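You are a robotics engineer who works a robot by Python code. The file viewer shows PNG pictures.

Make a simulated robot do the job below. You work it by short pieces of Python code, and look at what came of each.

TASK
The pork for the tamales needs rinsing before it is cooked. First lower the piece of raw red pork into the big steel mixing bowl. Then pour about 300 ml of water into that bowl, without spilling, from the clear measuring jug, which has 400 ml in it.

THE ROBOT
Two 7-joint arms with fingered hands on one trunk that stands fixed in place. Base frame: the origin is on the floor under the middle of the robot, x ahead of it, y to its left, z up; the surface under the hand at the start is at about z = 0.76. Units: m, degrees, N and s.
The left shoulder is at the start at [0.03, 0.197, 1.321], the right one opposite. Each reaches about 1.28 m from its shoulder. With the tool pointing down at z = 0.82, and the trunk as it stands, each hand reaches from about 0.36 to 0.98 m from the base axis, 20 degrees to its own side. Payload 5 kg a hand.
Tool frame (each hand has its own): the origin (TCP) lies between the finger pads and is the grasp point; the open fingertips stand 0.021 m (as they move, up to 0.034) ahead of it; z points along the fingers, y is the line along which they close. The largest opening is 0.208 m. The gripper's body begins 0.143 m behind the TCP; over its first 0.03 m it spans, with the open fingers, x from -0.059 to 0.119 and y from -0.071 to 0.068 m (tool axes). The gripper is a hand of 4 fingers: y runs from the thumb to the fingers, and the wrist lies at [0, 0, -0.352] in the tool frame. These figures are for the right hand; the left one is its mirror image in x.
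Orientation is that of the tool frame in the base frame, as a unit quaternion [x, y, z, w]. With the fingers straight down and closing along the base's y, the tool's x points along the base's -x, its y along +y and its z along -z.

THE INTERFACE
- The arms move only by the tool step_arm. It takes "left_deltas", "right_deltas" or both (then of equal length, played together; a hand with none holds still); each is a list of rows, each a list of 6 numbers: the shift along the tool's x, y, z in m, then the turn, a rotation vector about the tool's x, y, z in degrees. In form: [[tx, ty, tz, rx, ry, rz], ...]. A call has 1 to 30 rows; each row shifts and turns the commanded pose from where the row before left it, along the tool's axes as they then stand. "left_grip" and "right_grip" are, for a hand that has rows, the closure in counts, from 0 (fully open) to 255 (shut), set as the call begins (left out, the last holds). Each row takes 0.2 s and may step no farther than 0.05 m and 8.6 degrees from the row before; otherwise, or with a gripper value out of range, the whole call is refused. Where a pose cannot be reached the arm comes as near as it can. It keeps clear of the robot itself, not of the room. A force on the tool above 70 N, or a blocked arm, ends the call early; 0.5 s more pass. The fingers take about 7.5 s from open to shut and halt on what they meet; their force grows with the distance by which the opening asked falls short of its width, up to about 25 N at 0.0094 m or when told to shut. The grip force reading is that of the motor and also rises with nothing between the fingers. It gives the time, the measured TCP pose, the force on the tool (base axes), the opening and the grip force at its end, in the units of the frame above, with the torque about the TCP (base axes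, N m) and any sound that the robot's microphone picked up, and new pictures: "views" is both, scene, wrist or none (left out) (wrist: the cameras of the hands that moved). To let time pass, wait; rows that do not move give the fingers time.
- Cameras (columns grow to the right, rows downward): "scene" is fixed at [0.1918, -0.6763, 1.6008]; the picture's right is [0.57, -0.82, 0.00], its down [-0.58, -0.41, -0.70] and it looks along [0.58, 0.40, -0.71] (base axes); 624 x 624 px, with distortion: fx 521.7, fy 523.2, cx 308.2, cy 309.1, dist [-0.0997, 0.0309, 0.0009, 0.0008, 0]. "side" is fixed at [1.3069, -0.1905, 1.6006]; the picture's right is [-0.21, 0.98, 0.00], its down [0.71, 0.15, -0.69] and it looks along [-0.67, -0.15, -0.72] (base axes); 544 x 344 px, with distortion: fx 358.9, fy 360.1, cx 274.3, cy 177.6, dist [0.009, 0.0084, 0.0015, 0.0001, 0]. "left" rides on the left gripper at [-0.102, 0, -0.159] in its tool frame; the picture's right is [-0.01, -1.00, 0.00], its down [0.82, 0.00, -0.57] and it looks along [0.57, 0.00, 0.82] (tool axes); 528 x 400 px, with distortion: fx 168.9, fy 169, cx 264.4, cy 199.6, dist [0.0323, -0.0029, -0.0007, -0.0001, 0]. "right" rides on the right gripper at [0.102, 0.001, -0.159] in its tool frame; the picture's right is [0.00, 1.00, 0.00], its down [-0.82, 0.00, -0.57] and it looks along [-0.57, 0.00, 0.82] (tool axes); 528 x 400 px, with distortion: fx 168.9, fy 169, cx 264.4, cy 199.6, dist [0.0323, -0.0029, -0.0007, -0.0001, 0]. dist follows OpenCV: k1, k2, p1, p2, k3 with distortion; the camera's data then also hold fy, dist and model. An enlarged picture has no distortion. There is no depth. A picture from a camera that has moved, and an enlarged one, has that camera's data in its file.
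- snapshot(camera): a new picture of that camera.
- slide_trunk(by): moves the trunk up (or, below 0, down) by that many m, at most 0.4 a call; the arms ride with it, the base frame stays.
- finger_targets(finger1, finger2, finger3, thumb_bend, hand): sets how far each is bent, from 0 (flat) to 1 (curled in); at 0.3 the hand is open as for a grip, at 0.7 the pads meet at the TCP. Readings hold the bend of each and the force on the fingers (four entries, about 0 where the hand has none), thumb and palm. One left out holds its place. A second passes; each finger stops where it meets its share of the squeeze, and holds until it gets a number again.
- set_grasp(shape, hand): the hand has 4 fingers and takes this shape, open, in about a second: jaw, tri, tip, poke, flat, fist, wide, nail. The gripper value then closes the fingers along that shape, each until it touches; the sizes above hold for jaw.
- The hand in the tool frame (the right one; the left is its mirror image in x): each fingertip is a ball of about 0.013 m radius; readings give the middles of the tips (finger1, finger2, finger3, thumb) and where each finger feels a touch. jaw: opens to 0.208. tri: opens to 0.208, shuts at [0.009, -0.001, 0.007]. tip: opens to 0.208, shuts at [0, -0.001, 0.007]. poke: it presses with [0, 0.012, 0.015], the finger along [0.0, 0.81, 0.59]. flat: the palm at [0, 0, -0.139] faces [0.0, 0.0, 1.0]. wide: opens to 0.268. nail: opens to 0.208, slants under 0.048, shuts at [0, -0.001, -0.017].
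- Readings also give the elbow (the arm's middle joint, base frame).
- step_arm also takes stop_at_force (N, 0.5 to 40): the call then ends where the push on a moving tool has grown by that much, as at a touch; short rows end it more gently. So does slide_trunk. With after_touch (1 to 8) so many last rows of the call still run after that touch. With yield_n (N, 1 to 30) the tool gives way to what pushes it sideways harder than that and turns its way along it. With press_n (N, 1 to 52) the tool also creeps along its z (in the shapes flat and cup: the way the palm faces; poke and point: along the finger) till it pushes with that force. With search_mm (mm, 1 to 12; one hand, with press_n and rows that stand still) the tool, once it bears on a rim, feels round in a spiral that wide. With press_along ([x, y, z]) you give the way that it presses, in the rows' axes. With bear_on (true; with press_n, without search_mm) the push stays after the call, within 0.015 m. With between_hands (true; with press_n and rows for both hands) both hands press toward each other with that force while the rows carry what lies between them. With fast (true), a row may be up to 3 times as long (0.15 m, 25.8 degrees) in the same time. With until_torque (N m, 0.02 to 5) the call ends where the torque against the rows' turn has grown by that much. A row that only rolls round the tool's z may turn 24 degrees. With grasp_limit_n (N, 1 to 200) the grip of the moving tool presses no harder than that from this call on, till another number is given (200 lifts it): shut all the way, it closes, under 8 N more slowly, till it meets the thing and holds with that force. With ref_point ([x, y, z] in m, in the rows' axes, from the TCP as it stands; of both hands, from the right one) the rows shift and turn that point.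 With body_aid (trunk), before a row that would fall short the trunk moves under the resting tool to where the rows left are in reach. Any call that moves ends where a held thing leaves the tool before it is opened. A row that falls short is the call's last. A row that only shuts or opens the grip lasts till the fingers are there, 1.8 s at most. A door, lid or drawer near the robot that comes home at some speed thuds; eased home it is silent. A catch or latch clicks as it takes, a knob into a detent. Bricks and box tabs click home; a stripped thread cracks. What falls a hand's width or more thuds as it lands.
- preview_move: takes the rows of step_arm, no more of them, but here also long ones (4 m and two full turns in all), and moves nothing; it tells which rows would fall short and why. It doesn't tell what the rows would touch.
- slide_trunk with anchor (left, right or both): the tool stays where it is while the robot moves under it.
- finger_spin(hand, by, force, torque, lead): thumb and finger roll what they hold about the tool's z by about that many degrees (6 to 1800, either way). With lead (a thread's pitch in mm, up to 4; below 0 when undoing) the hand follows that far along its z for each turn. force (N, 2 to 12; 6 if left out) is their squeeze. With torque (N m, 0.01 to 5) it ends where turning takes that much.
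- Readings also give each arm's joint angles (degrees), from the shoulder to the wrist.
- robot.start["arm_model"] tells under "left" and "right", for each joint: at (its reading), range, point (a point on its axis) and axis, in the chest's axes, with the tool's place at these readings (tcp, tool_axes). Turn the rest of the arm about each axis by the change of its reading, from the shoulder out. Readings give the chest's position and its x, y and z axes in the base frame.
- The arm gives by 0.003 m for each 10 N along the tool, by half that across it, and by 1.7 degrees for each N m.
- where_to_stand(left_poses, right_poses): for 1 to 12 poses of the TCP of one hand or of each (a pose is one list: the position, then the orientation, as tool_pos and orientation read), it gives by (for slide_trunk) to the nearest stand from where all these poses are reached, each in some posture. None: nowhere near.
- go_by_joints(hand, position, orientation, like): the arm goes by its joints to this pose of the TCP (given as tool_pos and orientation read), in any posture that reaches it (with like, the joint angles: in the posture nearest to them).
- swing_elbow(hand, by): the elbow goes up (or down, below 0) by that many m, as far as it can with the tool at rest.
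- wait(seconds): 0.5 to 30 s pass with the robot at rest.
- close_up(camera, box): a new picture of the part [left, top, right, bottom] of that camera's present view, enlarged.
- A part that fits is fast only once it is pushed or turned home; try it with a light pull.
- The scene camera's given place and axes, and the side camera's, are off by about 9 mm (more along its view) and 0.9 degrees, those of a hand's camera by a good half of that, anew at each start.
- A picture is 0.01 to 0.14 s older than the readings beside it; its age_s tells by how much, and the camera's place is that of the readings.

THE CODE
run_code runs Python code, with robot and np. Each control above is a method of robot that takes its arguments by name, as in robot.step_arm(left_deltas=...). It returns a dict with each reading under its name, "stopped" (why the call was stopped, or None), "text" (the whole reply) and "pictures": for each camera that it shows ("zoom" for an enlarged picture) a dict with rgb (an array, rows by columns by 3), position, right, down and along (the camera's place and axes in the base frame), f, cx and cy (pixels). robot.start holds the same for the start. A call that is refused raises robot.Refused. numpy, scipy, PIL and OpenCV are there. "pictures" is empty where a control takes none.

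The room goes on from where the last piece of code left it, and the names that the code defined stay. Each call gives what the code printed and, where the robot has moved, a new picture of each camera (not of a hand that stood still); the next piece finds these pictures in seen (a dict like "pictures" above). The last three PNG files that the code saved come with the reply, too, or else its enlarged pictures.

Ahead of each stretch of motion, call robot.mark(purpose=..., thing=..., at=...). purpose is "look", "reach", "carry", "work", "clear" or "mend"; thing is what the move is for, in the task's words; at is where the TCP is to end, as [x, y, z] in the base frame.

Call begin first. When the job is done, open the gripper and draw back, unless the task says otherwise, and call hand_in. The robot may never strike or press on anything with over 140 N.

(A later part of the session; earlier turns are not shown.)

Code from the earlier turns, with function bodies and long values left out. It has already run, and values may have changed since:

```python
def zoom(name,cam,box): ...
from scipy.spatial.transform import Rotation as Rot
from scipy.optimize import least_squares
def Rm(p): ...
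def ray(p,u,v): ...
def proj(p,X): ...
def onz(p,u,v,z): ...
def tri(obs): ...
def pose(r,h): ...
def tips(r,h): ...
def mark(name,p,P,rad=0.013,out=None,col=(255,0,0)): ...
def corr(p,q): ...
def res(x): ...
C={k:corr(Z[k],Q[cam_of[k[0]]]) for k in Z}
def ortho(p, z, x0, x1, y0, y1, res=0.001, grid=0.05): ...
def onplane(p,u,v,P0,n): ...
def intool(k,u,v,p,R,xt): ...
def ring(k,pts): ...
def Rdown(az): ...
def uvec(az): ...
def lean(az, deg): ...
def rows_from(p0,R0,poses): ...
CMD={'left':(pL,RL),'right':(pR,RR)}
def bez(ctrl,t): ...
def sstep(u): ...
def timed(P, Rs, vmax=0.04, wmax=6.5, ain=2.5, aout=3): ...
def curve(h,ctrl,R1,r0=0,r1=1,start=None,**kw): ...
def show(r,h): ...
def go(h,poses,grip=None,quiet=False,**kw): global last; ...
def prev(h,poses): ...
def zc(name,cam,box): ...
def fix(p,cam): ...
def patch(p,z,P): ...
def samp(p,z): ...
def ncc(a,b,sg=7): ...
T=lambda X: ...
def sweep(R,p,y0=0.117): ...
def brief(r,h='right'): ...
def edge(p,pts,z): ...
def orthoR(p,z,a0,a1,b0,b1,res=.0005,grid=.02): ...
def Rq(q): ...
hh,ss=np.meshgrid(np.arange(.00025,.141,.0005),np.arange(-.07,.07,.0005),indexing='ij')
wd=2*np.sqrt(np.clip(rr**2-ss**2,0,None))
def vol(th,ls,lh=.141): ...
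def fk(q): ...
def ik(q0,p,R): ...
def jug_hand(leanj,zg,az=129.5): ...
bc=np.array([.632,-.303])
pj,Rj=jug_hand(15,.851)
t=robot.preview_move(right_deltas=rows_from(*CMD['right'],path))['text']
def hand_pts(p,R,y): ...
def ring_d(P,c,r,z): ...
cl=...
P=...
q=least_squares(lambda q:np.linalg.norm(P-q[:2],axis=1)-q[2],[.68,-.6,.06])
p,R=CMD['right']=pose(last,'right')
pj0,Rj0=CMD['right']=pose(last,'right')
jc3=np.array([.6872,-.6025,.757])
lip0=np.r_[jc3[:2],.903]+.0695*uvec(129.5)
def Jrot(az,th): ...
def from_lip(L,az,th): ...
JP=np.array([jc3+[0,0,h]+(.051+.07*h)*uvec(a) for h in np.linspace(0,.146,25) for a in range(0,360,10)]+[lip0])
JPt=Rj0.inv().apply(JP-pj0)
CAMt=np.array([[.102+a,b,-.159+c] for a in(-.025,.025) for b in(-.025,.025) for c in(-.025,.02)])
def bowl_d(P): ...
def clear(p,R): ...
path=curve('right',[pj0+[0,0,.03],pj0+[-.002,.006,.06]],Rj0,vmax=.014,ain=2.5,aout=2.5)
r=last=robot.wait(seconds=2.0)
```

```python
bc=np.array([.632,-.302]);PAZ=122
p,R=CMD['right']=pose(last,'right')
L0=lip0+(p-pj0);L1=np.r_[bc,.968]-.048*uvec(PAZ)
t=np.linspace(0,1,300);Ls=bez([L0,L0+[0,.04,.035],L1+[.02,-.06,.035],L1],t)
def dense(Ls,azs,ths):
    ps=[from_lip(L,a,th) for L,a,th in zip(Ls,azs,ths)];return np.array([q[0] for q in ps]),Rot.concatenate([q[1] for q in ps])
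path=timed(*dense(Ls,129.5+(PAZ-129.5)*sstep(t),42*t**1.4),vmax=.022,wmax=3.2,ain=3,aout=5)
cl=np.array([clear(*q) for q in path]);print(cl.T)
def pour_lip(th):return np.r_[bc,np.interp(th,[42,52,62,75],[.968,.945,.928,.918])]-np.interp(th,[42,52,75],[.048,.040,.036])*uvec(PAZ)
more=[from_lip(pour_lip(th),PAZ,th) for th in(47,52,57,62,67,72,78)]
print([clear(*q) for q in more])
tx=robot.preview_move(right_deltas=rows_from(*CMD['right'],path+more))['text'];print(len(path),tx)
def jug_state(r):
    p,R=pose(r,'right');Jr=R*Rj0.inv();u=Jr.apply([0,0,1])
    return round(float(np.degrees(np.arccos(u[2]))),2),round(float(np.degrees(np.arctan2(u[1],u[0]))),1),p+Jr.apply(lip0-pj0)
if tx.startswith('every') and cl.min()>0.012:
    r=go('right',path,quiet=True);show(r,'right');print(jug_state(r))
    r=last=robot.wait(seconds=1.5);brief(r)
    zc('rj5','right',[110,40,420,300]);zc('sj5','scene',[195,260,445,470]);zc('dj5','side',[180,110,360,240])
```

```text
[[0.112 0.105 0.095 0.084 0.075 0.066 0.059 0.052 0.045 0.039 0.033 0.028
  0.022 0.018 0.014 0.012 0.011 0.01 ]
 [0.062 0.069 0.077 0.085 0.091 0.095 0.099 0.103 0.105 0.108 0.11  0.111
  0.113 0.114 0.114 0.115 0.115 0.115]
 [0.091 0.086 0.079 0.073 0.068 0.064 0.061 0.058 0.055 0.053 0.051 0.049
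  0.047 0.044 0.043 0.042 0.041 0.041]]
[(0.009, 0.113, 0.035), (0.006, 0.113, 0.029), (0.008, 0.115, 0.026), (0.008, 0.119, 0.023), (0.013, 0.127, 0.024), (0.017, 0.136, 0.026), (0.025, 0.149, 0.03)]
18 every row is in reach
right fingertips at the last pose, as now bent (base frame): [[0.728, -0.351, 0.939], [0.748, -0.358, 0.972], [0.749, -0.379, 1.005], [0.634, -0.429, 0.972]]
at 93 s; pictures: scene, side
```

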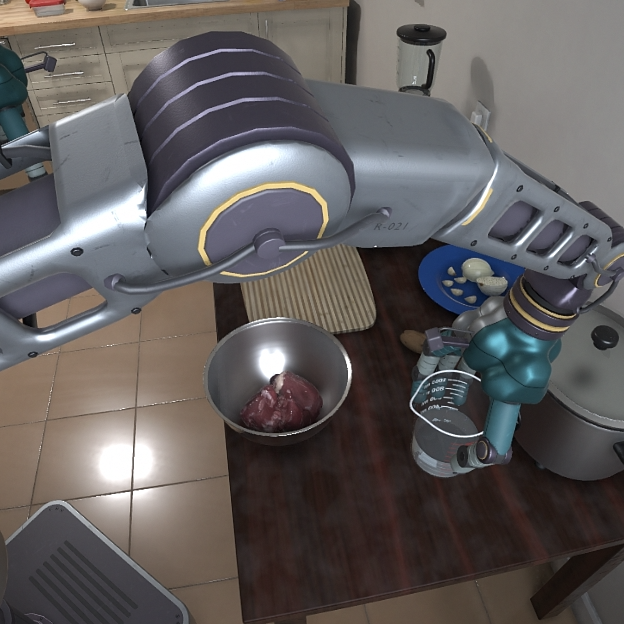

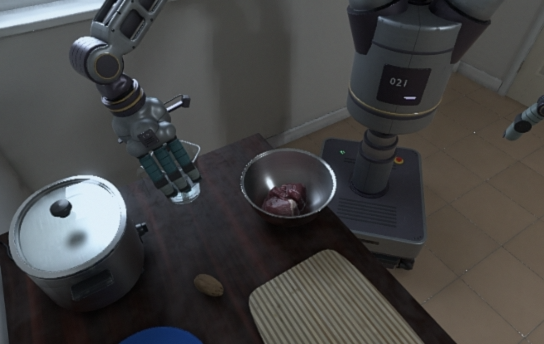

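```python
def pour_lip(th):return np.r_[bc,np.interp(th,[42,52,62,75],[.976,.955,.936,.920])]-np.interp(th,[42,52,75],[.046,.038,.034])*uvec(PAZ)
L1=pour_lip(42);Ls=bez([L0,L0+[0,.04,.035],L1+[.02,-.06,.035],L1],t)
path=timed(*dense(Ls,129.5+(PAZ-129.5)*sstep(t),42*t**1.4),vmax=.021,wmax=3.0,ain=3,aout=5)
more=[from_lip(pour_lip(th),PAZ,th) for th in(47,52,57,62,67,72,78)]
cl=np.array([clear(*q) for q in path+more]);print(cl.min(0))
tx=robot.preview_move(right_deltas=rows_from(*CMD['right'],path+more))['text'];print(len(path),tx)
if tx.startswith('every') and cl.min()>0.012:
    robot.mark(purpose='carry',thing='clear measuring jug',at=list(map(float,path[-1][0])))
    r=go('right',path,quiet=True);show(r,'right');print(jug_state(r))
    r=last=robot.wait(seconds=1.5);brief(r)
    zc('rj5','right',[110,40,420,300]);zc('sj5','scene',[195,260,445,470]);zc('dj5','side',[180,110,360,240])
```

```text
[0.014 0.062 0.03 ]
19 every row is in reach
right fingertips at the last pose, as now bent (base frame): [[0.727, -0.349, 0.941], [0.747, -0.357, 0.974], [0.748, -0.377, 1.007], [0.633, -0.427, 0.974]]
rows 19 off target [-0.0004 -0.0002  0.0003] [-0.1247  0.1959  0.0464]
t 97.5 stopped None
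   right_tool_pos [0.7019, -0.4158, 0.9833]
   right_orientation [0.472, 0.851, -0.111, 0.203]
   right_contact_force [-0.2, -0.7, -5.5]
   right_wrist_torque [0.08, 0.07, -0.01]
   right_width 0.0973
   right_grasp_force 22.4
   right_shape jaw
   right_bend [0.53, 0.49, 0.52, 0.51]
   right_finger forces [6.5, 7.4, 6.7, 0.1, 21.6, 0.0]
   right_fingertips [[0.0373, 0.0555, 0.0075], [-0.0002, 0.0692, 0.0074], [-0.0363, 0.0588, 0.009], [-0.0002, -0.0648, 0.0051]]
   right_touch [[0.0312, 0.0471, 0.0056], [-0.0018, 0.0581, 0.0072], [-0.0308, 0.05, 0.0095], [-0.0026, -0.0529, 0.0045]]
   right_joint angles [-26.9, 46.3, -46.6, 111.8, -36.9, 14.8, -3.3]
   right_elbow [0.3694, -0.1718, 1.6568]
   right joints allow a turn about the tool's z of [270.0, -200.0]
   chest position [0.0053, 0.0004, 1.3183]
(42.0, 121.8, array([ 0.6559, -0.3413,  0.9763]))
99.0 None z 0.9834 F [0.07, 0.1, -5.52] T [0.1, 0.1, 0.03] w 0.0973 g 21.5 [0.0555, 0.0692, 0.0588, -0.0648] [6.5, 7.2, 6.7, 0.1, 21.5, 0.1]
at 99 s; pictures: scene, right, side, rj5.png, sj5.png, dj5.png
```

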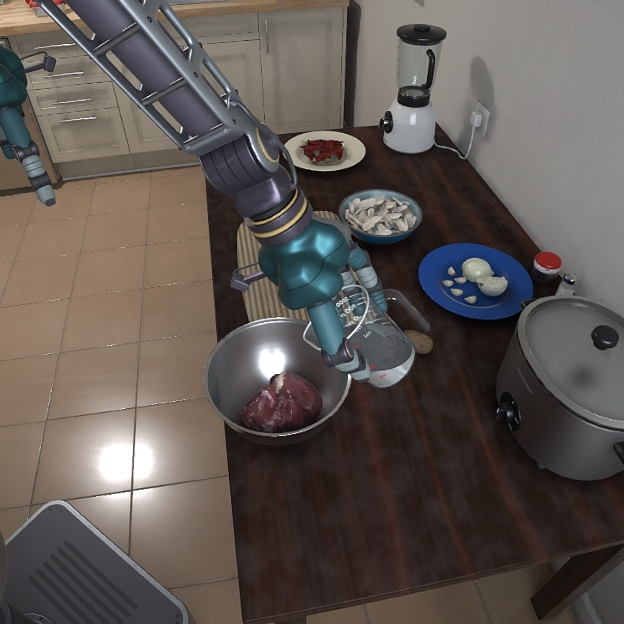

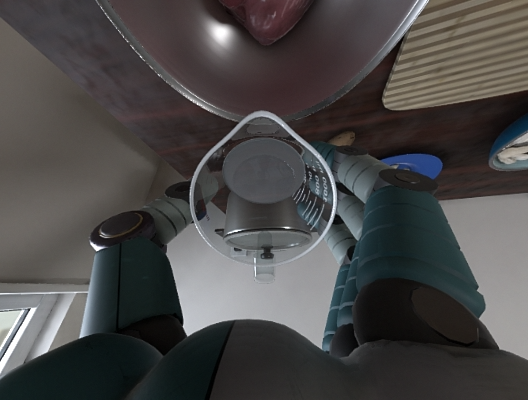

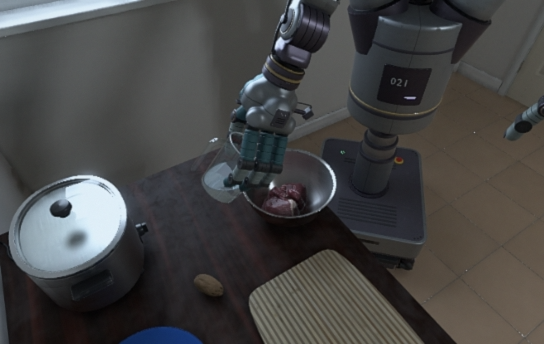

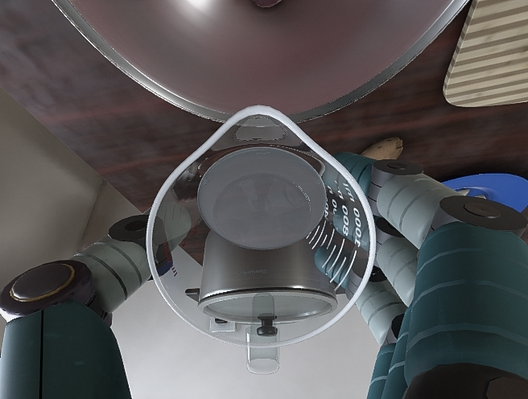

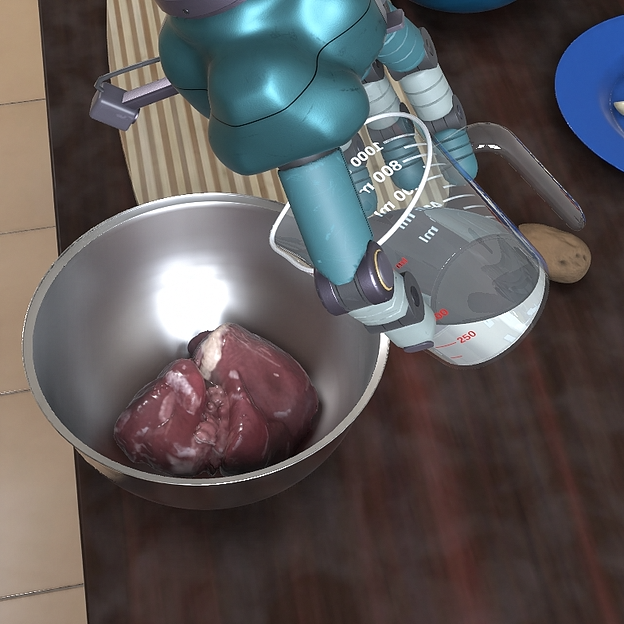

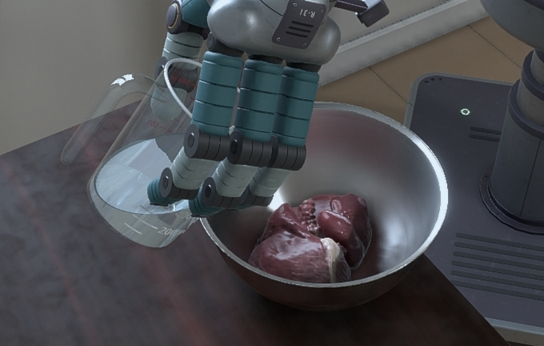

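```python
print('lip seen',tri([(C['sj5'],272,240),(C['rj5'],259,108)]),last['left_elbow'],last['left_tool_pos'])
def segd(a,b,c,d):
    u=np.linspace(0,1,30)[:,None];P=a+(b-a)*u;Q_=c+(d-c)*u;return np.linalg.norm(P[:,None]-Q_[None],axis=2).min()
ls,le,lw=np.array([.03,.197,1.321]),np.array(last['left_elbow']),np.array(last['left_tool_pos'])+[0,0,.352]
for az1 in(122,110,100):
    q=np.array(last['right_joint angles']);print(az1)
    for th in range(43,78):
        az=np.interp(th,[42,56],[122,az1]);L=np.r_[bc,pour_lip(th)[2]]-np.interp(th,[42,52,75],[.046,.038,.034])*uvec(az)
        q=ik(q,*from_lip(L,az,th));pts=fk(q)[2]
        if th%6==4:print('  ',th,q.round(),pts[3].round(2),round(min(segd(a,b,c,d) for a,b in((pts[1],pts[3]),(pts[3],pts[5])) for c,d in((ls,le),(le,lw))),2))
```

```text
lip seen (array([ 0.6582, -0.3409,  0.9728]), [0.0008, 0.0008]) [0.2629, 0.2851, 1.7321] [0.6194, 0.3001, 1.102]
122
   46 [-32.  52. -52. 113. -37.  10.   1.] [ 0.38 -0.12  1.64] 0.39
   52 [-40.  62. -61. 117. -34.   3.   7.] [ 0.38 -0.03  1.6 ] 0.32
   58 [-46.  72. -66. 119. -30.  -2.  12.] [0.38 0.05 1.55] 0.25
   64 [-51.  82. -69. 120. -25.  -5.  15.] [0.36 0.11 1.48] 0.22
   70 [-55.  92. -71. 121. -20.  -6.  19.] [0.34 0.16 1.42] 0.22
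   76 [-59. 101. -72. 122. -15.  -5.  22.] [0.31 0.2  1.36] 0.21
110
   46 [-32.  52. -52. 113. -35.  12.   3.] [ 0.38 -0.12  1.64] 0.39
   52 [-39.  61. -59. 115. -32.  10.  11.] [ 0.39 -0.03  1.6 ] 0.33
   58 [-44.  70. -63. 115. -28.  10.  18.] [0.38 0.03 1.56] 0.27
   64 [-49.  79. -66. 116. -26.   9.  22.] [0.37 0.09 1.51] 0.23
   70 [-53.  87. -68. 116. -23.   9.  27.] [0.35 0.14 1.45] 0.23
   76 [-56.  95. -69. 116. -21.  11.  31.] [0.33 0.17 1.4 ] 0.22
100
   46 [-32.  53. -52. 113. -34.  13.   4.] [ 0.38 -0.11  1.64] 0.39
   52 [-39.  61. -58. 113. -29.  16.  15.] [ 0.39 -0.04  1.6 ] 0.33
   58 [-42.  69. -60. 112. -26.  20.  22.] [0.39 0.02 1.56] 0.28
   64 [-46.  76. -63. 112. -25.  20.  26.] [0.38 0.07 1.52] 0.24
   70 [-49.  83. -64. 111. -24.  22.  30.] [0.37 0.11 1.47] 0.23
   76 [-52.  89. -65. 110. -23.  24.  34.] [0.35 0.14 1.43] 0.24
at 99 s; pictures: none, as the robot has not moved
```

```python
def pour_pose(th):
    az=122+(108-122)*float(sstep((th-42)/16))
    L=np.r_[bc,np.interp(th,[42,52,62,75],[.976,.957,.938,.922])]-np.interp(th,[42,52,75],[.046,.037,.033])*uvec(az)
    return from_lip(L,az,th)
ths=42+np.cumsum([.7,1.4,1.8,1.8,1.6,1.3,1.0]+[.75]*17+[.45,.2]);print(ths)
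path=[pour_pose(th) for th in ths];print(np.array([clear(*q) for q in path]).min(0))
tx=robot.preview_move(right_deltas=rows_from(*CMD['right'],path+[pour_pose(70),pour_pose(76)]))['text'];print(tx)
if tx.startswith('every'):
    robot.mark(purpose='work',thing='clear measuring jug',at=list(map(float,pour_pose(70)[0])))
    r=go('right',path,quiet=True,views='both');show(r,'right');print(jug_state(r));P1=r['pictures']
    zc('sj6','scene',[195,260,445,470]);zc('dj6','side',[180,110,360,240]);zc('rj6','right',[110,0,420,300])
    for i in range(2):
        r=last=robot.wait(seconds=1.0);brief(r)
```

```text
[42.7  44.1  45.9  47.7  49.3  50.6  51.6  52.35 53.1  53.85 54.6  55.35
 56.1  56.85 57.6  58.35 59.1  59.85 60.6  61.35 62.1  62.85 63.6  64.35
 64.8  65.  ]
[0.015 0.123 0.033]
every row is in reach
right fingertips at the last pose, as now bent (base frame): [[0.713, -0.371, 0.941], [0.73, -0.384, 0.974], [0.726, -0.405, 1.006], [0.602, -0.424, 0.974]]
rows 26 off target [-0.0006  0.001   0.0012] [-0.1931 -0.1265  0.0384]
t 104.5 stopped None
   right_tool_pos [0.6656, -0.4083, 0.9762]
   right_orientation [0.533, 0.733, -0.245, 0.344]
   right_contact_force [-0.4, 0.2, -4.3]
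   right_wrist_torque [0.12, 0.06, 0.0]
   right_width 0.0973
   right_grasp_force 22.1
   right_shape jaw
   right_bend [0.53, 0.49, 0.52, 0.51]
   right_finger forces [6.7, 7.3, 6.9, 0.0, 21.5, 0.0]
   right_fingertips [[0.0373, 0.0555, 0.0075], [-0.0002, 0.0692, 0.0074], [-0.0363, 0.0588, 0.009], [-0.0002, -0.0648, 0.0051]]
   right_touch [[0.0308, 0.0471, 0.0054], [-0.0017, 0.0591, 0.0063], [-0.0309, 0.0497, 0.0087], [-0.002, -0.0533, 0.0043]]
   right_joint angles [-50.1, 79.1, -66.1, 116.3, -25.5, 11.3, 24.3]
   right_elbow [0.3628, 0.0955, 1.5083]
   right joints allow a turn about the tool's z of [240.0, -240.0]
   chest position [0.0044, 0.0003, 1.3195]
(65.22, 108.1, array([ 0.6422, -0.3342,  0.9352]))
107.2 None z 0.9764 F [0.03, 0.03, -4.1] T [0.11, 0.08, 0.01] w 0.0973 g 22.3 [0.0555, 0.0692, 0.0588, -0.0648] [6.5, 7.3, 7.1, 0.1, 21.5, 0.0]
108.4 None z 0.9765 F [0.16, 0.11, -3.83] T [0.09, 0.01, 0.01] w 0.0973 g 21.4 [0.0555, 0.0692, 0.0588, -0.0648] [6.6, 7.2, 6.9, 0.0, 21.3, 0.1]
at 109 s; pictures: scene, right, side, sj6.png, dj6.png, rj6.png
```

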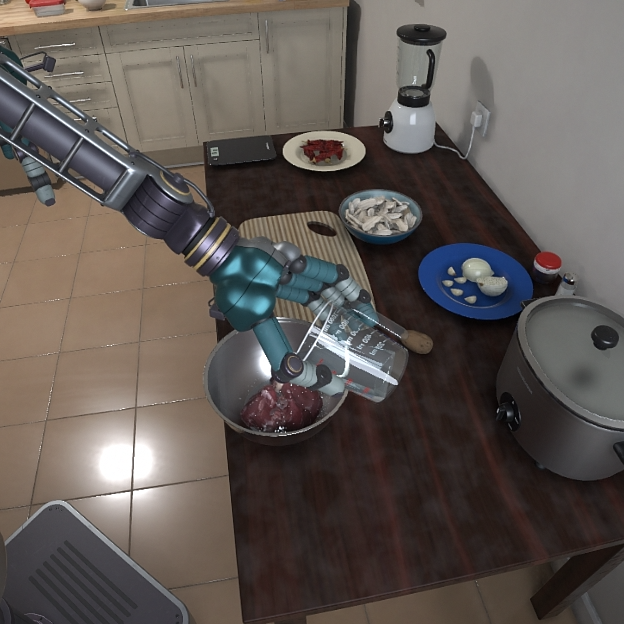

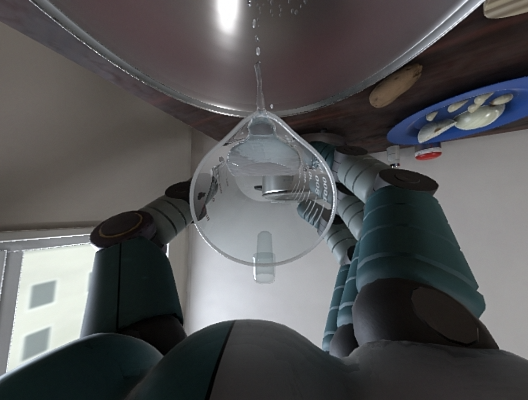

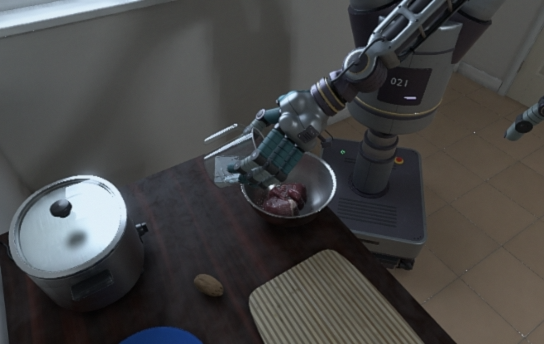

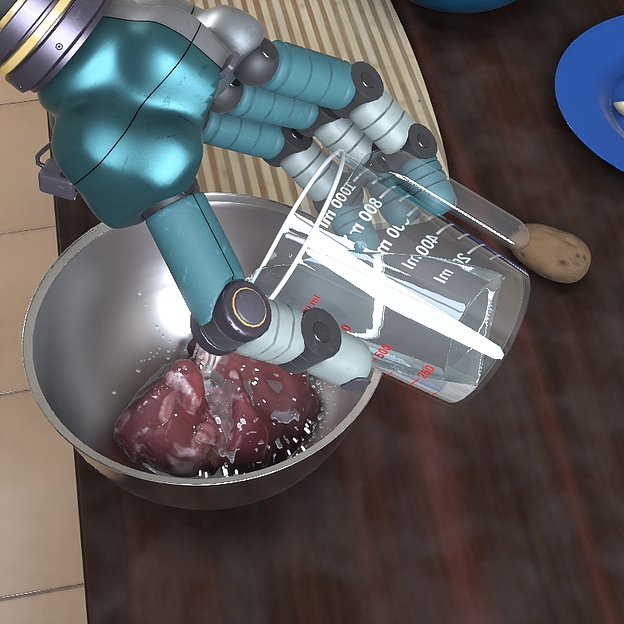

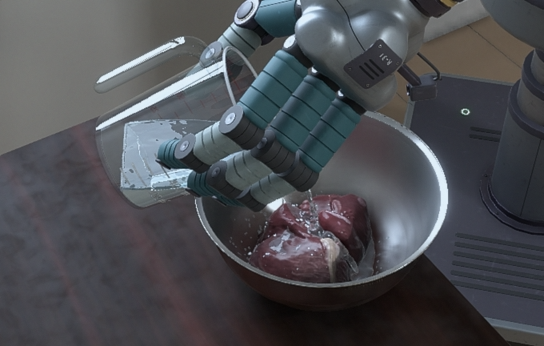

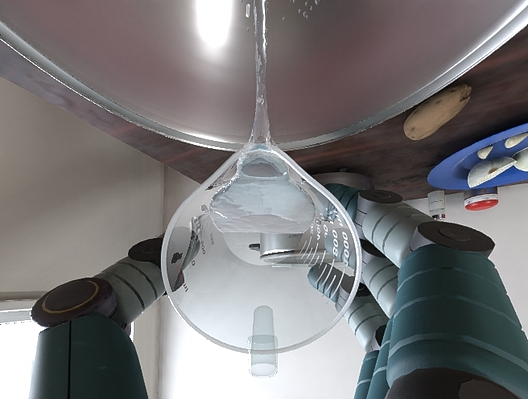

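```python
ths=65+np.cumsum([.3,.5]+[.62]*9+[.42,.2])
r=go('right',[pour_pose(th) for th in ths],quiet=True);brief(r);print(jug_state(r))
for i in range(2):
    r=last=robot.wait(seconds=1.2);brief(r)
zc('rj7','right',[205,85,325,185]);zc('dj7','side',[195,125,285,200]);zc('sj7','scene',[300,300,420,420])
```

```text
rows 13 off target [0.0013 0.0004 0.0033] [-0.1059 -0.0393 -0.0117]
114.0 None z 0.9788 F [0.6, -0.2, -3.6] T [0.08, 0.03, 0.01] w 0.0973 g 22.4 [0.0555, 0.0692, 0.0588, -0.0648] [6.6, 7.3, 7.0, 0.0, 21.4, 0.0]
(72.11, 108.0, array([ 0.6437, -0.3336,  0.9288]))
115.5 None z 0.9788 F [0.17, 0.06, -3.09] T [0.07, 0.05, 0.02] w 0.0973 g 22.1 [0.0555, 0.0692, 0.0588, -0.0648] [6.6, 7.4, 7.1, 0.1, 21.4, 0.0]
116.9 None z 0.9788 F [-0.08, 0.01, -2.91] T [0.09, 0.02, -0.02] w 0.0973 g 21.9 [0.0555, 0.0692, 0.0588, -0.0648] [6.6, 7.3, 7.1, 0.0, 21.3, 0.0]
at 118 s; pictures: scene, right, side, rj7.png, dj7.png, sj7.png
```

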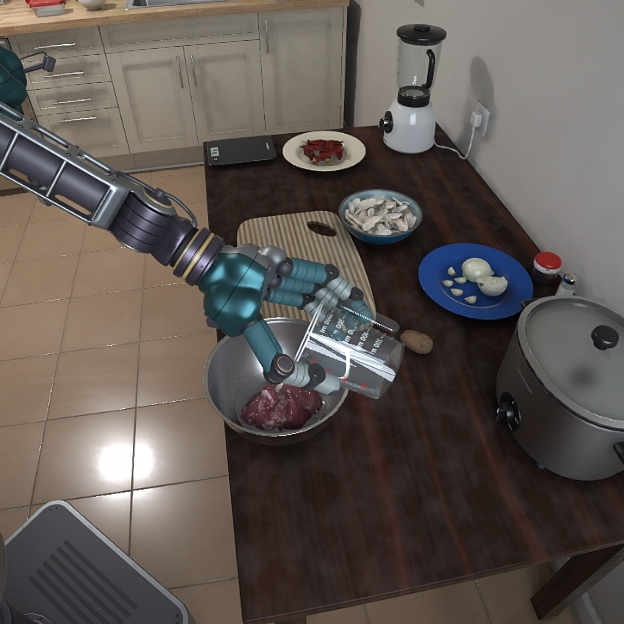

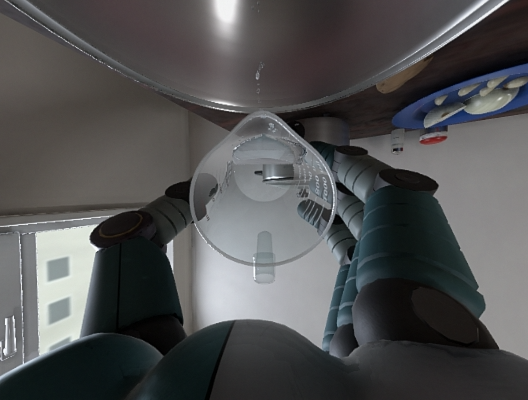

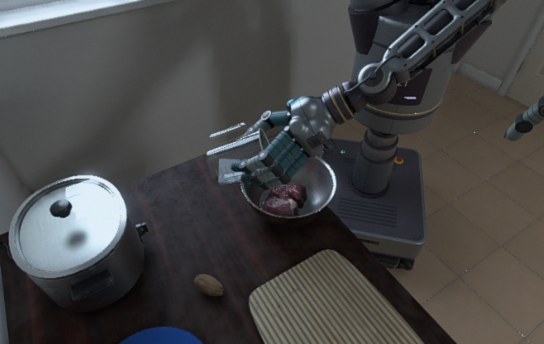

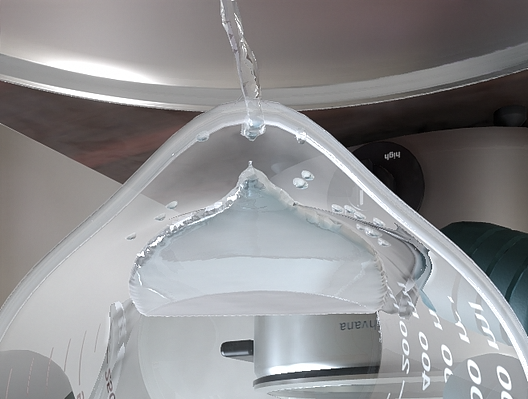

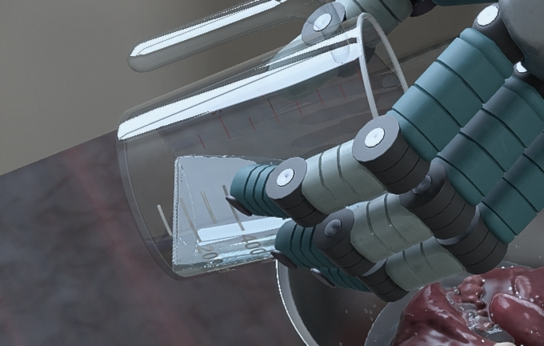

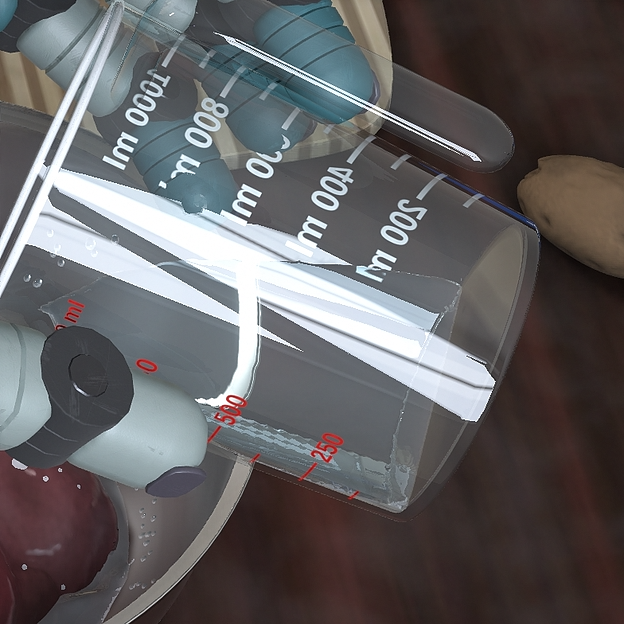

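```python
def jug_frame(r):
    p,R=pose(r,'right');Jr=R*Rj0.inv()
    return p+Jr.apply(np.r_[jc3[:2],.762]-pj0),Jr.apply([0,0,1]),Jr.apply(uvec(129.5))
def vol_at(r,z):
    o,u,sd=jug_frame(r);return round((wd*(o[2]+hh*u[2]+ss*sd[2]<z)).sum()*.25)
o,u,sd=jug_frame(last)
for k,a,b in(('rj7',260,315),('dj7',176,158),('dj7',173,215),('sj7',460,284),('sj7',425,360)):
    X=onplane(C[k],a,b,o,u);print(k,X,vol_at(last,X[2]))
for ob in([('sj7',460,284),('dj7',173,250),('rj7',378,313)],[('sj7',396,440),('dj7',176,158),('rj7',143,316)],[('sj7',40,308),('rj7',251,165)]):
    X,e=tri([(C[k],a,b) for k,a,b in ob]);print(X,e,vol_at(last,X[2]),(X-o)@u,(X-o)@sd)
r=last=robot.wait(seconds=2.0);brief(r)
```

```text
rj7 [ 0.691  -0.4751  0.9327] 75
dj7 [ 0.644  -0.4904  0.9329] 76
dj7 [ 0.6909 -0.476   0.9351] 94
sj7 [ 0.7346 -0.4606  0.9317] 68
sj7 [ 0.7153 -0.4603  0.9123] 1
[ 0.7286 -0.4616  0.9382] [0.0013, 0.0073, 0.0074] 121 0.002824118597246585 0.015032319759379506
[ 0.6531 -0.4819  0.9406] [0.0085, 0.0046, 0.0089] 146 0.007434673771962659 0.013967986505657209
[ 0.6516 -0.3519  0.927 ] [0.0017, 0.0017] 41 0.12137424723670606 0.0650263300180399
122.6 None z 0.9788 F [0.07, 0.04, -2.61] T [0.09, 0.03, -0.01] w 0.0977 g 22.1 [0.0555, 0.0683, 0.0582, -0.0648] [6.6, 7.2, 8.1, 0.0, 22.3, 0.0]
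at 123 s; pictures: scene, side
```

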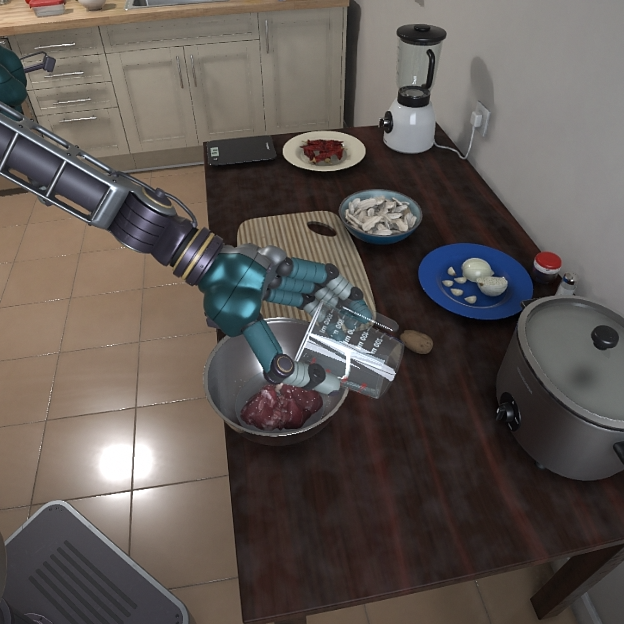

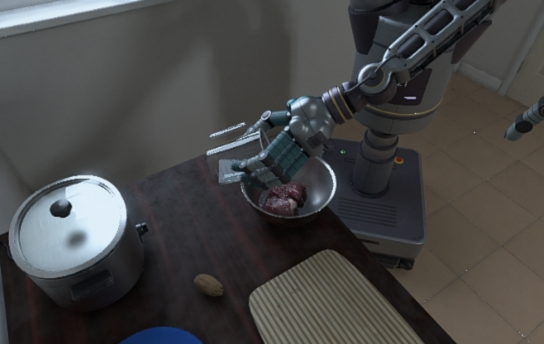

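```python
r=last=robot.wait(seconds=4.0);brief(r)
zc('rj8','right',[170,95,360,285]);zc('dj8','side',[195,115,345,230]);zc('sj8','scene',[285,290,420,425])
```

```text
129.3 None z 0.9788 F [0.07, 0.02, -2.66] T [0.08, 0.03, -0.04] w 0.0977 g 22.3 [0.0555, 0.0687, 0.0582, -0.0648] [7.4, 7.3, 7.1, 0.1, 22.0, 0.0]
at 131 s; pictures: scene, side, rj8.png, dj8.png, sj8.png
```

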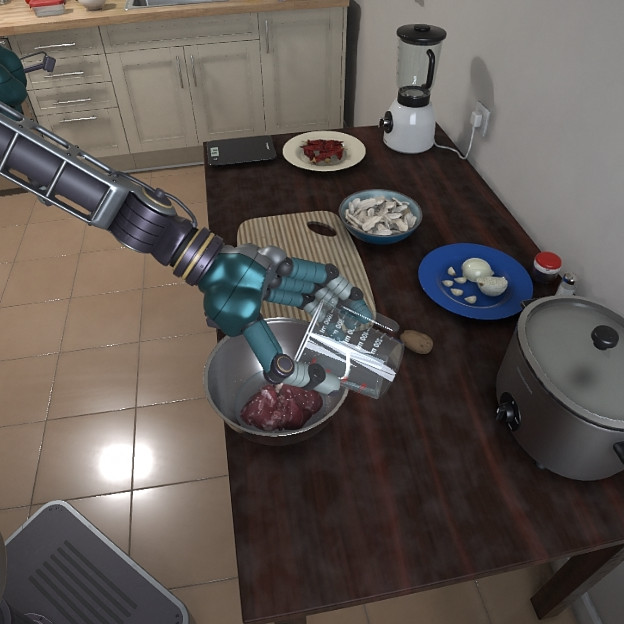

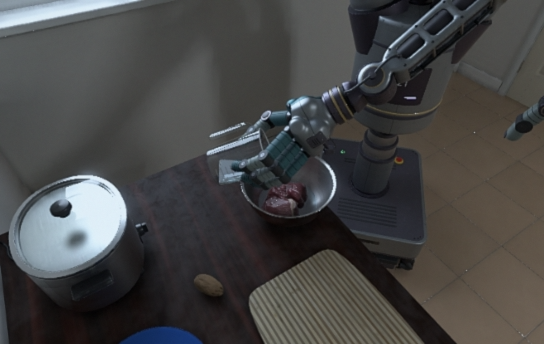

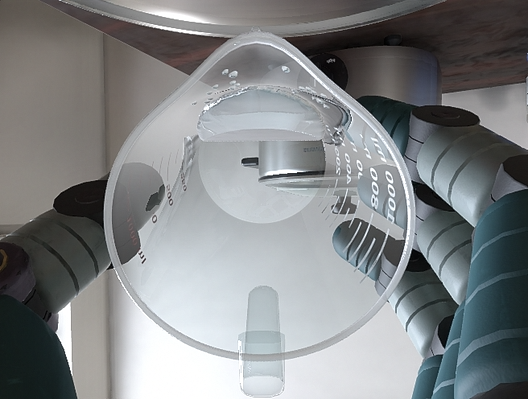

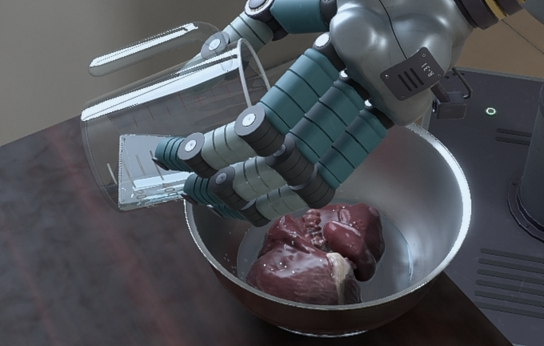

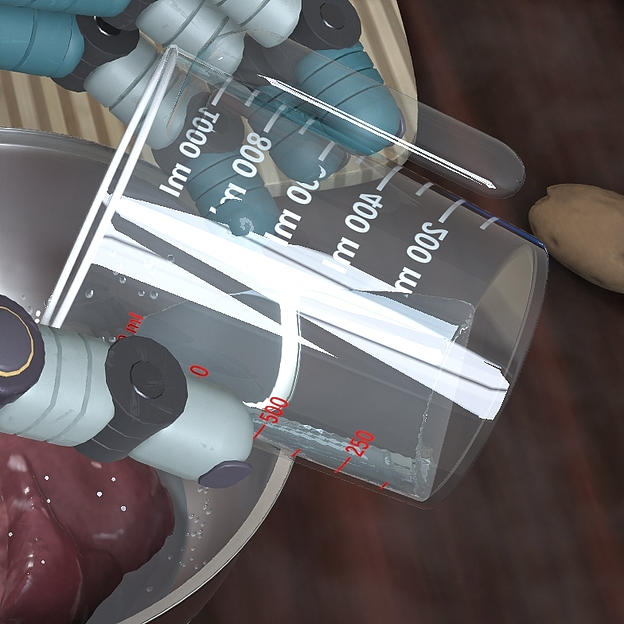

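```python
p,R=pose(last,'right');off=p-CMD['right'][0];CMD['right']=(p,R)
th1=np.linspace(72,42,120)
P1_=np.array([pour_pose(a)[0]+off*(a-42)/30+[0,0,.004*(72-a)/30] for a in th1]);R1_=[pour_pose(a)[1] for a in th1]
La=pour_lip(42)+[0,0,.004];Lb=lip0+[0,0,.022]
t=np.linspace(0,1,300)[1:]
Ls=bez([La,La+[.018,-.035,.05],Lb+[0,0.02,.10],Lb+[0,0,.05],Lb],t)
P2_,R2_=dense(Ls,122+7.5*sstep(t/.8),42*np.clip(1-t/.85,0,1)**1.5)
path=timed(np.vstack([P1_,P2_]),Rot.concatenate(R1_+[R2_]),vmax=.026,wmax=4.0,ain=2.5,aout=4)
cl=np.array([clear(*q) for q in path]);print(cl.T)
tx=robot.preview_move(right_deltas=rows_from(*CMD['right'],path))['text'];print(len(path),tx)
if tx.startswith('every') and cl.min()>0.012:
    robot.mark(purpose='carry',thing='clear measuring jug',at=list(map(float,pj0)))
    r=go('right',path,quiet=True);show(r,'right');print(jug_state(r))
    zc('rj9','right',[110,60,420,300]);zc('sj9','scene',[395,370,525,500]);zc('dj9','side',[130,135,220,225])
```

```text
[[0.024 0.023 0.021 0.019 0.019 0.018 0.018 0.018 0.018 0.018 0.021 0.027
  0.033 0.041 0.049 0.058 0.069 0.079 0.09  0.101 0.11  0.115 0.117 0.117
  0.117]
 [0.143 0.14  0.136 0.132 0.13  0.129 0.128 0.128 0.127 0.127 0.129 0.13
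  0.131 0.13  0.128 0.124 0.119 0.111 0.101 0.088 0.07  0.05  0.035 0.025
  0.022]
 [0.035 0.035 0.036 0.037 0.04  0.043 0.045 0.047 0.049 0.052 0.057 0.062
  0.066 0.069 0.072 0.075 0.078 0.081 0.085 0.088 0.091 0.093 0.095 0.095
  0.096]]
25 every row is in reach
right fingertips at the last pose, as now bent (base frame): [[0.705, -0.539, 0.871], [0.738, -0.558, 0.862], [0.752, -0.593, 0.852], [0.635, -0.644, 0.863]]
rows 25 off target [-0.0012 -0.0007 -0.0018] [-0.0785 -0.466   0.062 ]
t 139.4 stopped None
   right_tool_pos [0.6857, -0.6038, 0.8698]
   right_orientation [0.424, 0.896, 0.06, -0.115]
   right_contact_force [-0.1, -0.5, -2.7]
   right_wrist_torque [0.01, 0.01, 0.02]
   right_width 0.0977
   right_grasp_force 21.6
   right_shape jaw
   right_bend [0.54, 0.49, 0.52, 0.51]
   right_finger forces [7.5, 7.2, 7.4, 0.0, 21.9, 0.0]
   right_fingertips [[0.0373, 0.0555, 0.0075], [0.0, 0.0687, 0.0085], [-0.037, 0.0582, 0.0078], [-0.0002, -0.0648, 0.0051]]
   right_touch [[0.0307, 0.0463, 0.006], [-0.0021, 0.0579, 0.0072], [-0.0311, 0.0502, 0.0095], [-0.002, -0.0522, 0.0033]]
   right_joint angles [33.0, 59.6, -3.5, 54.4, -9.3, 68.8, -69.1]
   right_elbow [0.3949, -0.4916, 1.43]
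   right joints allow a turn about the tool's z of [260.0, -110.0]
   chest position [0.0052, -0.0013, 1.32]
(0.47, 170.5, array([ 0.6413, -0.5495,  0.9228]))
at 141 s; pictures: scene, right, side, rj9.png, sj9.png, dj9.png
```

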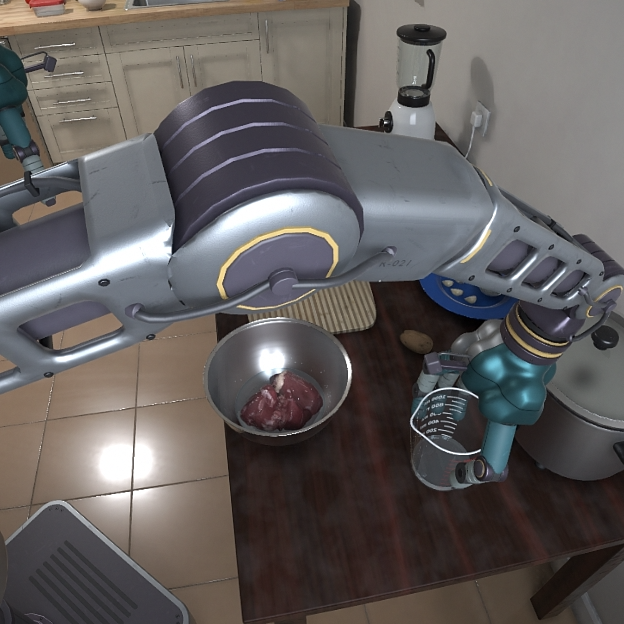

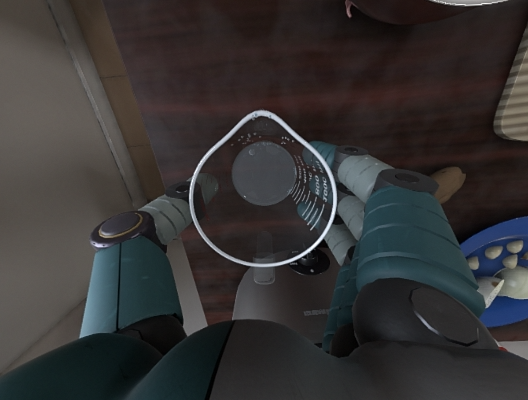

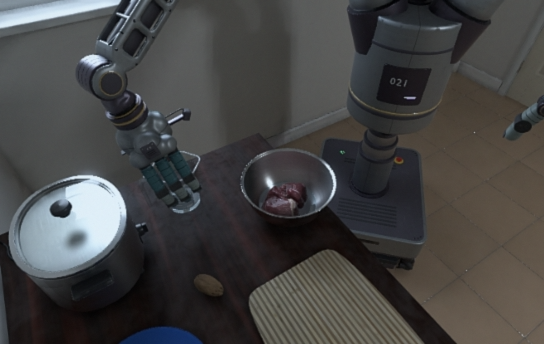

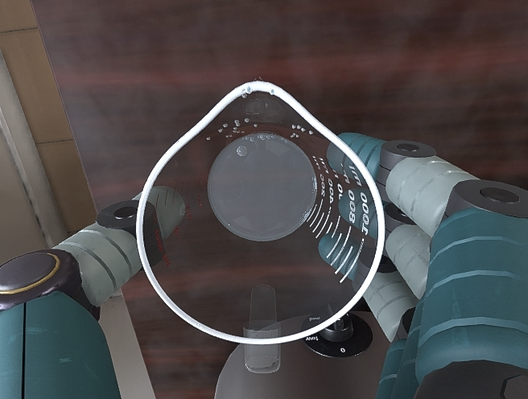

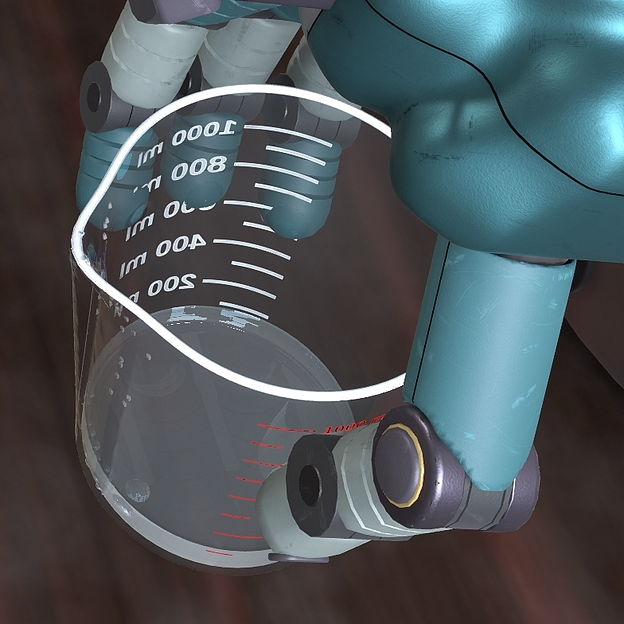

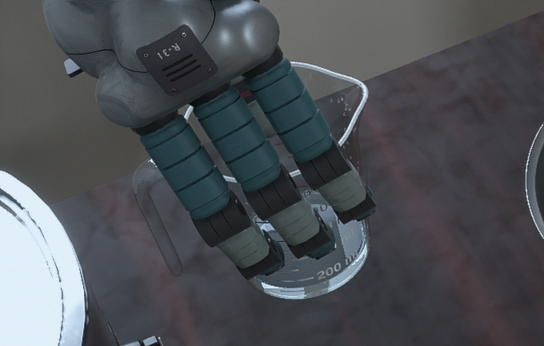

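```python
p,R=CMD['right']=pose(last,'right')
dz=np.cumsum([3,4,4,3,2,1.5,1.2,1,1,1,1,1,1])/1000
path=[(np.r_[p[:2]+(pj0[:2]-p[:2])*min(1,d/.012),p[2]-d],Rj0) for d in dz]
r=go('right',path,quiet=True,stop_at_force=2.5);brief(r)
zc('rt','right',[320,0,420,60])
```

```text
rows 13 off target [ 0.0001 -0.0001  0.0062] [0.0031 0.5008 0.1568]
145.6 stopped in row 9 (right hand): the force on the tool changed by as much as was asked; the commanded pose now lies on the row's line, as far along as the tool got z 0.8513 F [-0.8, 0.1, -1.4] T [-0.03, 0.03, -0.04] w 0.0977 g 22.3 [0.0555, 0.0681, 0.0582, -0.0648] [7.5, 7.2, 7.5, 0.0, 22.1, 0.1]
at 146 s; pictures: scene, right, side, rt.png
```

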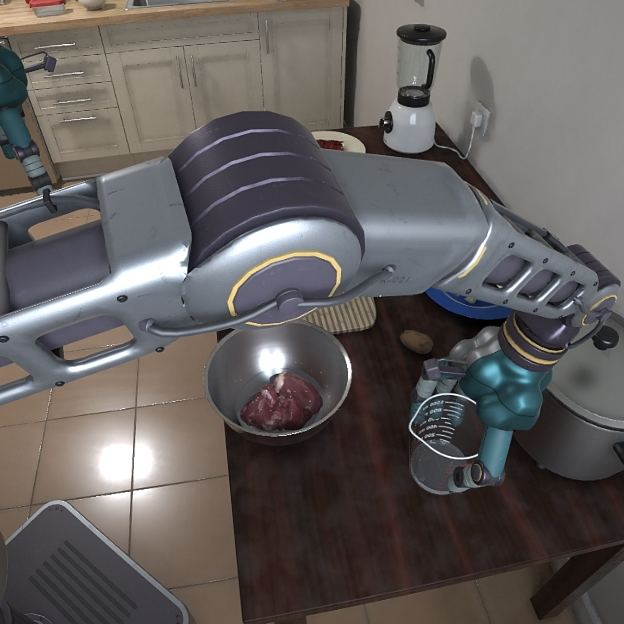

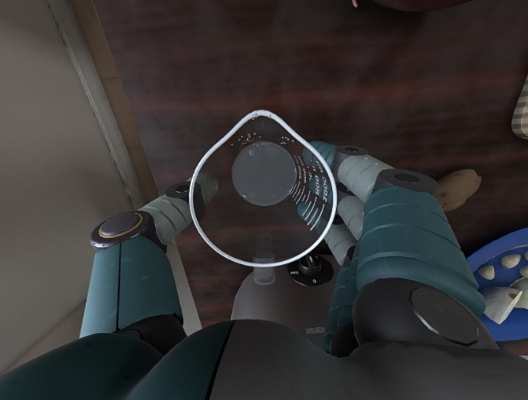

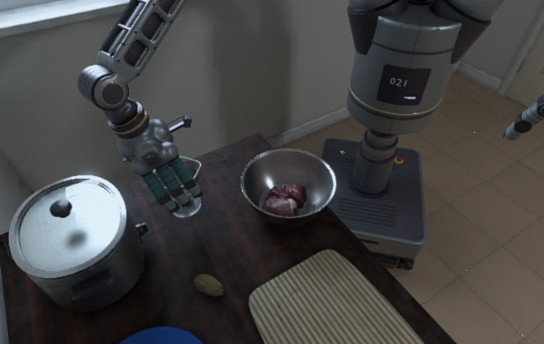

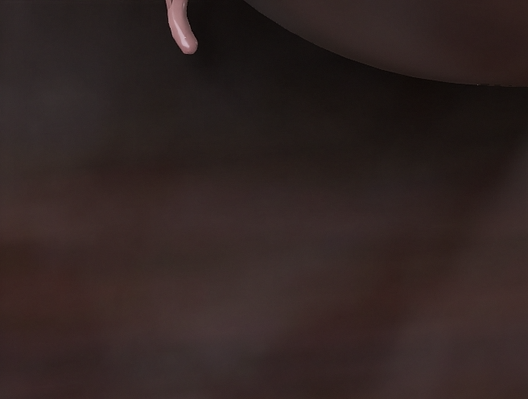

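```python
p,R=CMD['right']=pose(last,'right')
pe=np.array([.615,-.65,1.13])
robot.mark(purpose='clear',thing='clear measuring jug',at=list(map(float,pe)))
r=go('right',[(p-[0,0,.0007],R)]*7,grip=0,quiet=True);brief(r)
if r['right_width']<0.128:r=last=robot.wait(seconds=0.7);brief(r)
if r['right_width']>0.125 and max(r['right_finger forces'])<0.5:
    p,R=CMD['right']=pose(last,'right')
    path=curve('right',[p+[0,0,.12],p+[0,0,.2],pe],Rdown(50),r0=.35,vmax=.036,ain=3,aout=3)
    r=go('right',path,quiet=True);brief(r)
zc('sjf','scene',[395,380,525,510]);zc('sbf','scene',[180,290,430,510]);zc('dbf','side',[140,130,350,260])
```

```text
rows 7 off target [-0.0001 -0.0003 -0.0001] [ 0.1092 -0.0345 -0.0627]
149.9 None z 0.8505 F [-0.02, -0.02, -0.03] T [-0.02, 0.01, 0.0] w 0.2073 g 0.2 [0.1167, 0.1169, 0.1174, -0.1191] [0.0, 0.0, 0.1, 0.1, 0.0, 0.1]
rows 12 off target [ 0.0014  0.0008 -0.001 ] [-0.0392 -0.1077  0.0142]
153.0 None z 1.129 F [0.4, 0.3, 0.9] T [-0.02, 0.05, 0.0] w 0.2073 g 0.0 [0.1167, 0.1169, 0.1174, -0.1191] [0.0, 0.0, 0.0, 0.1, 0.0, 0.0]
at 154 s; pictures: scene, right, side, sjf.png, sbf.png, dbf.png
```

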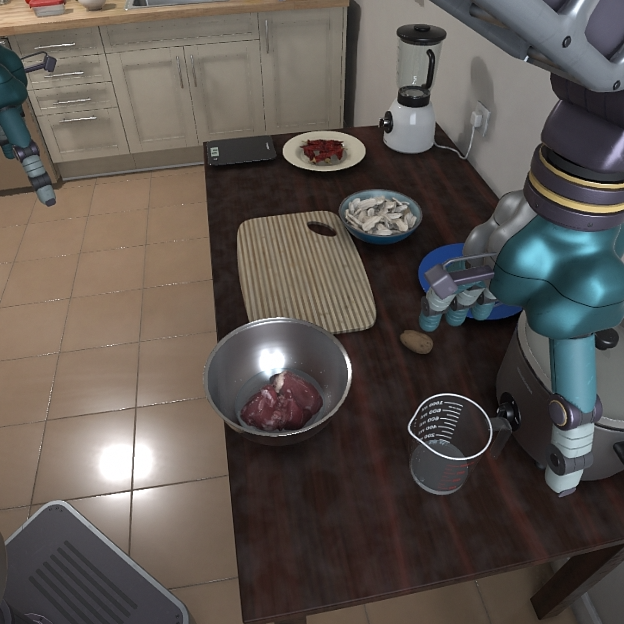

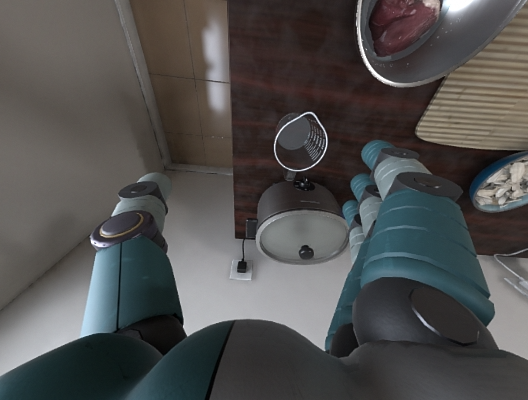

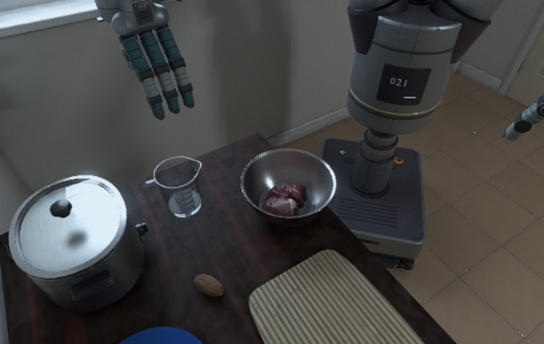

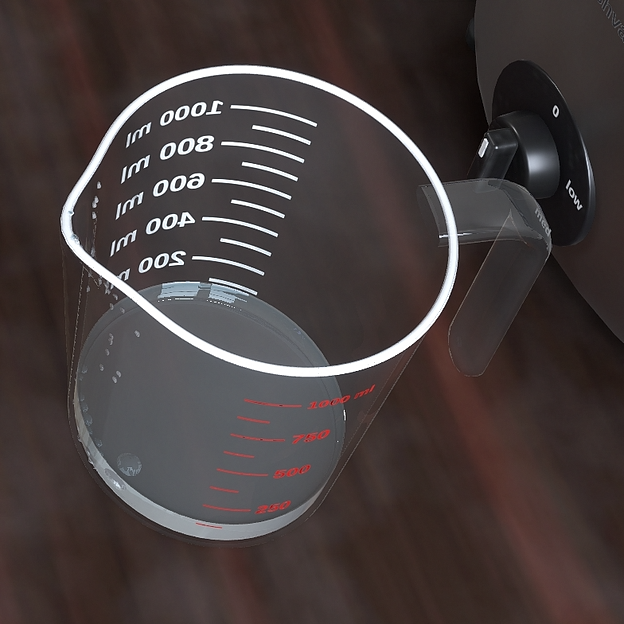

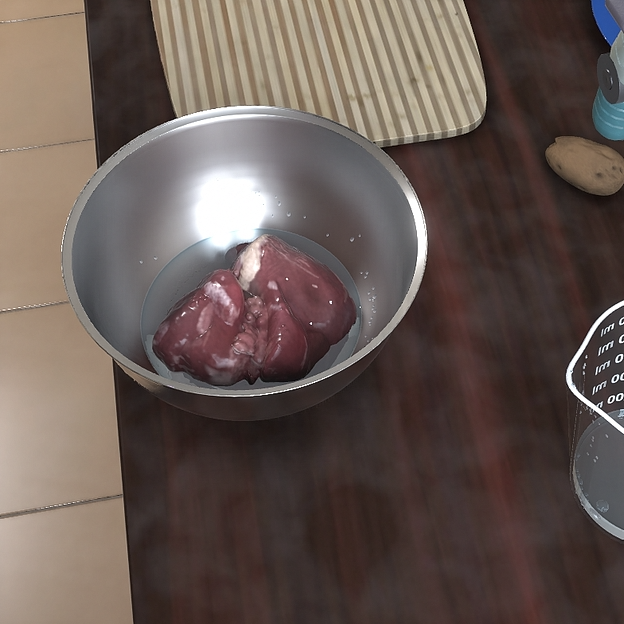

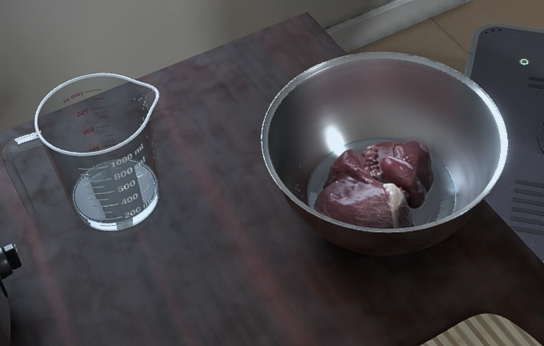

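Request:
hand_in()

```text
Handed in.
```

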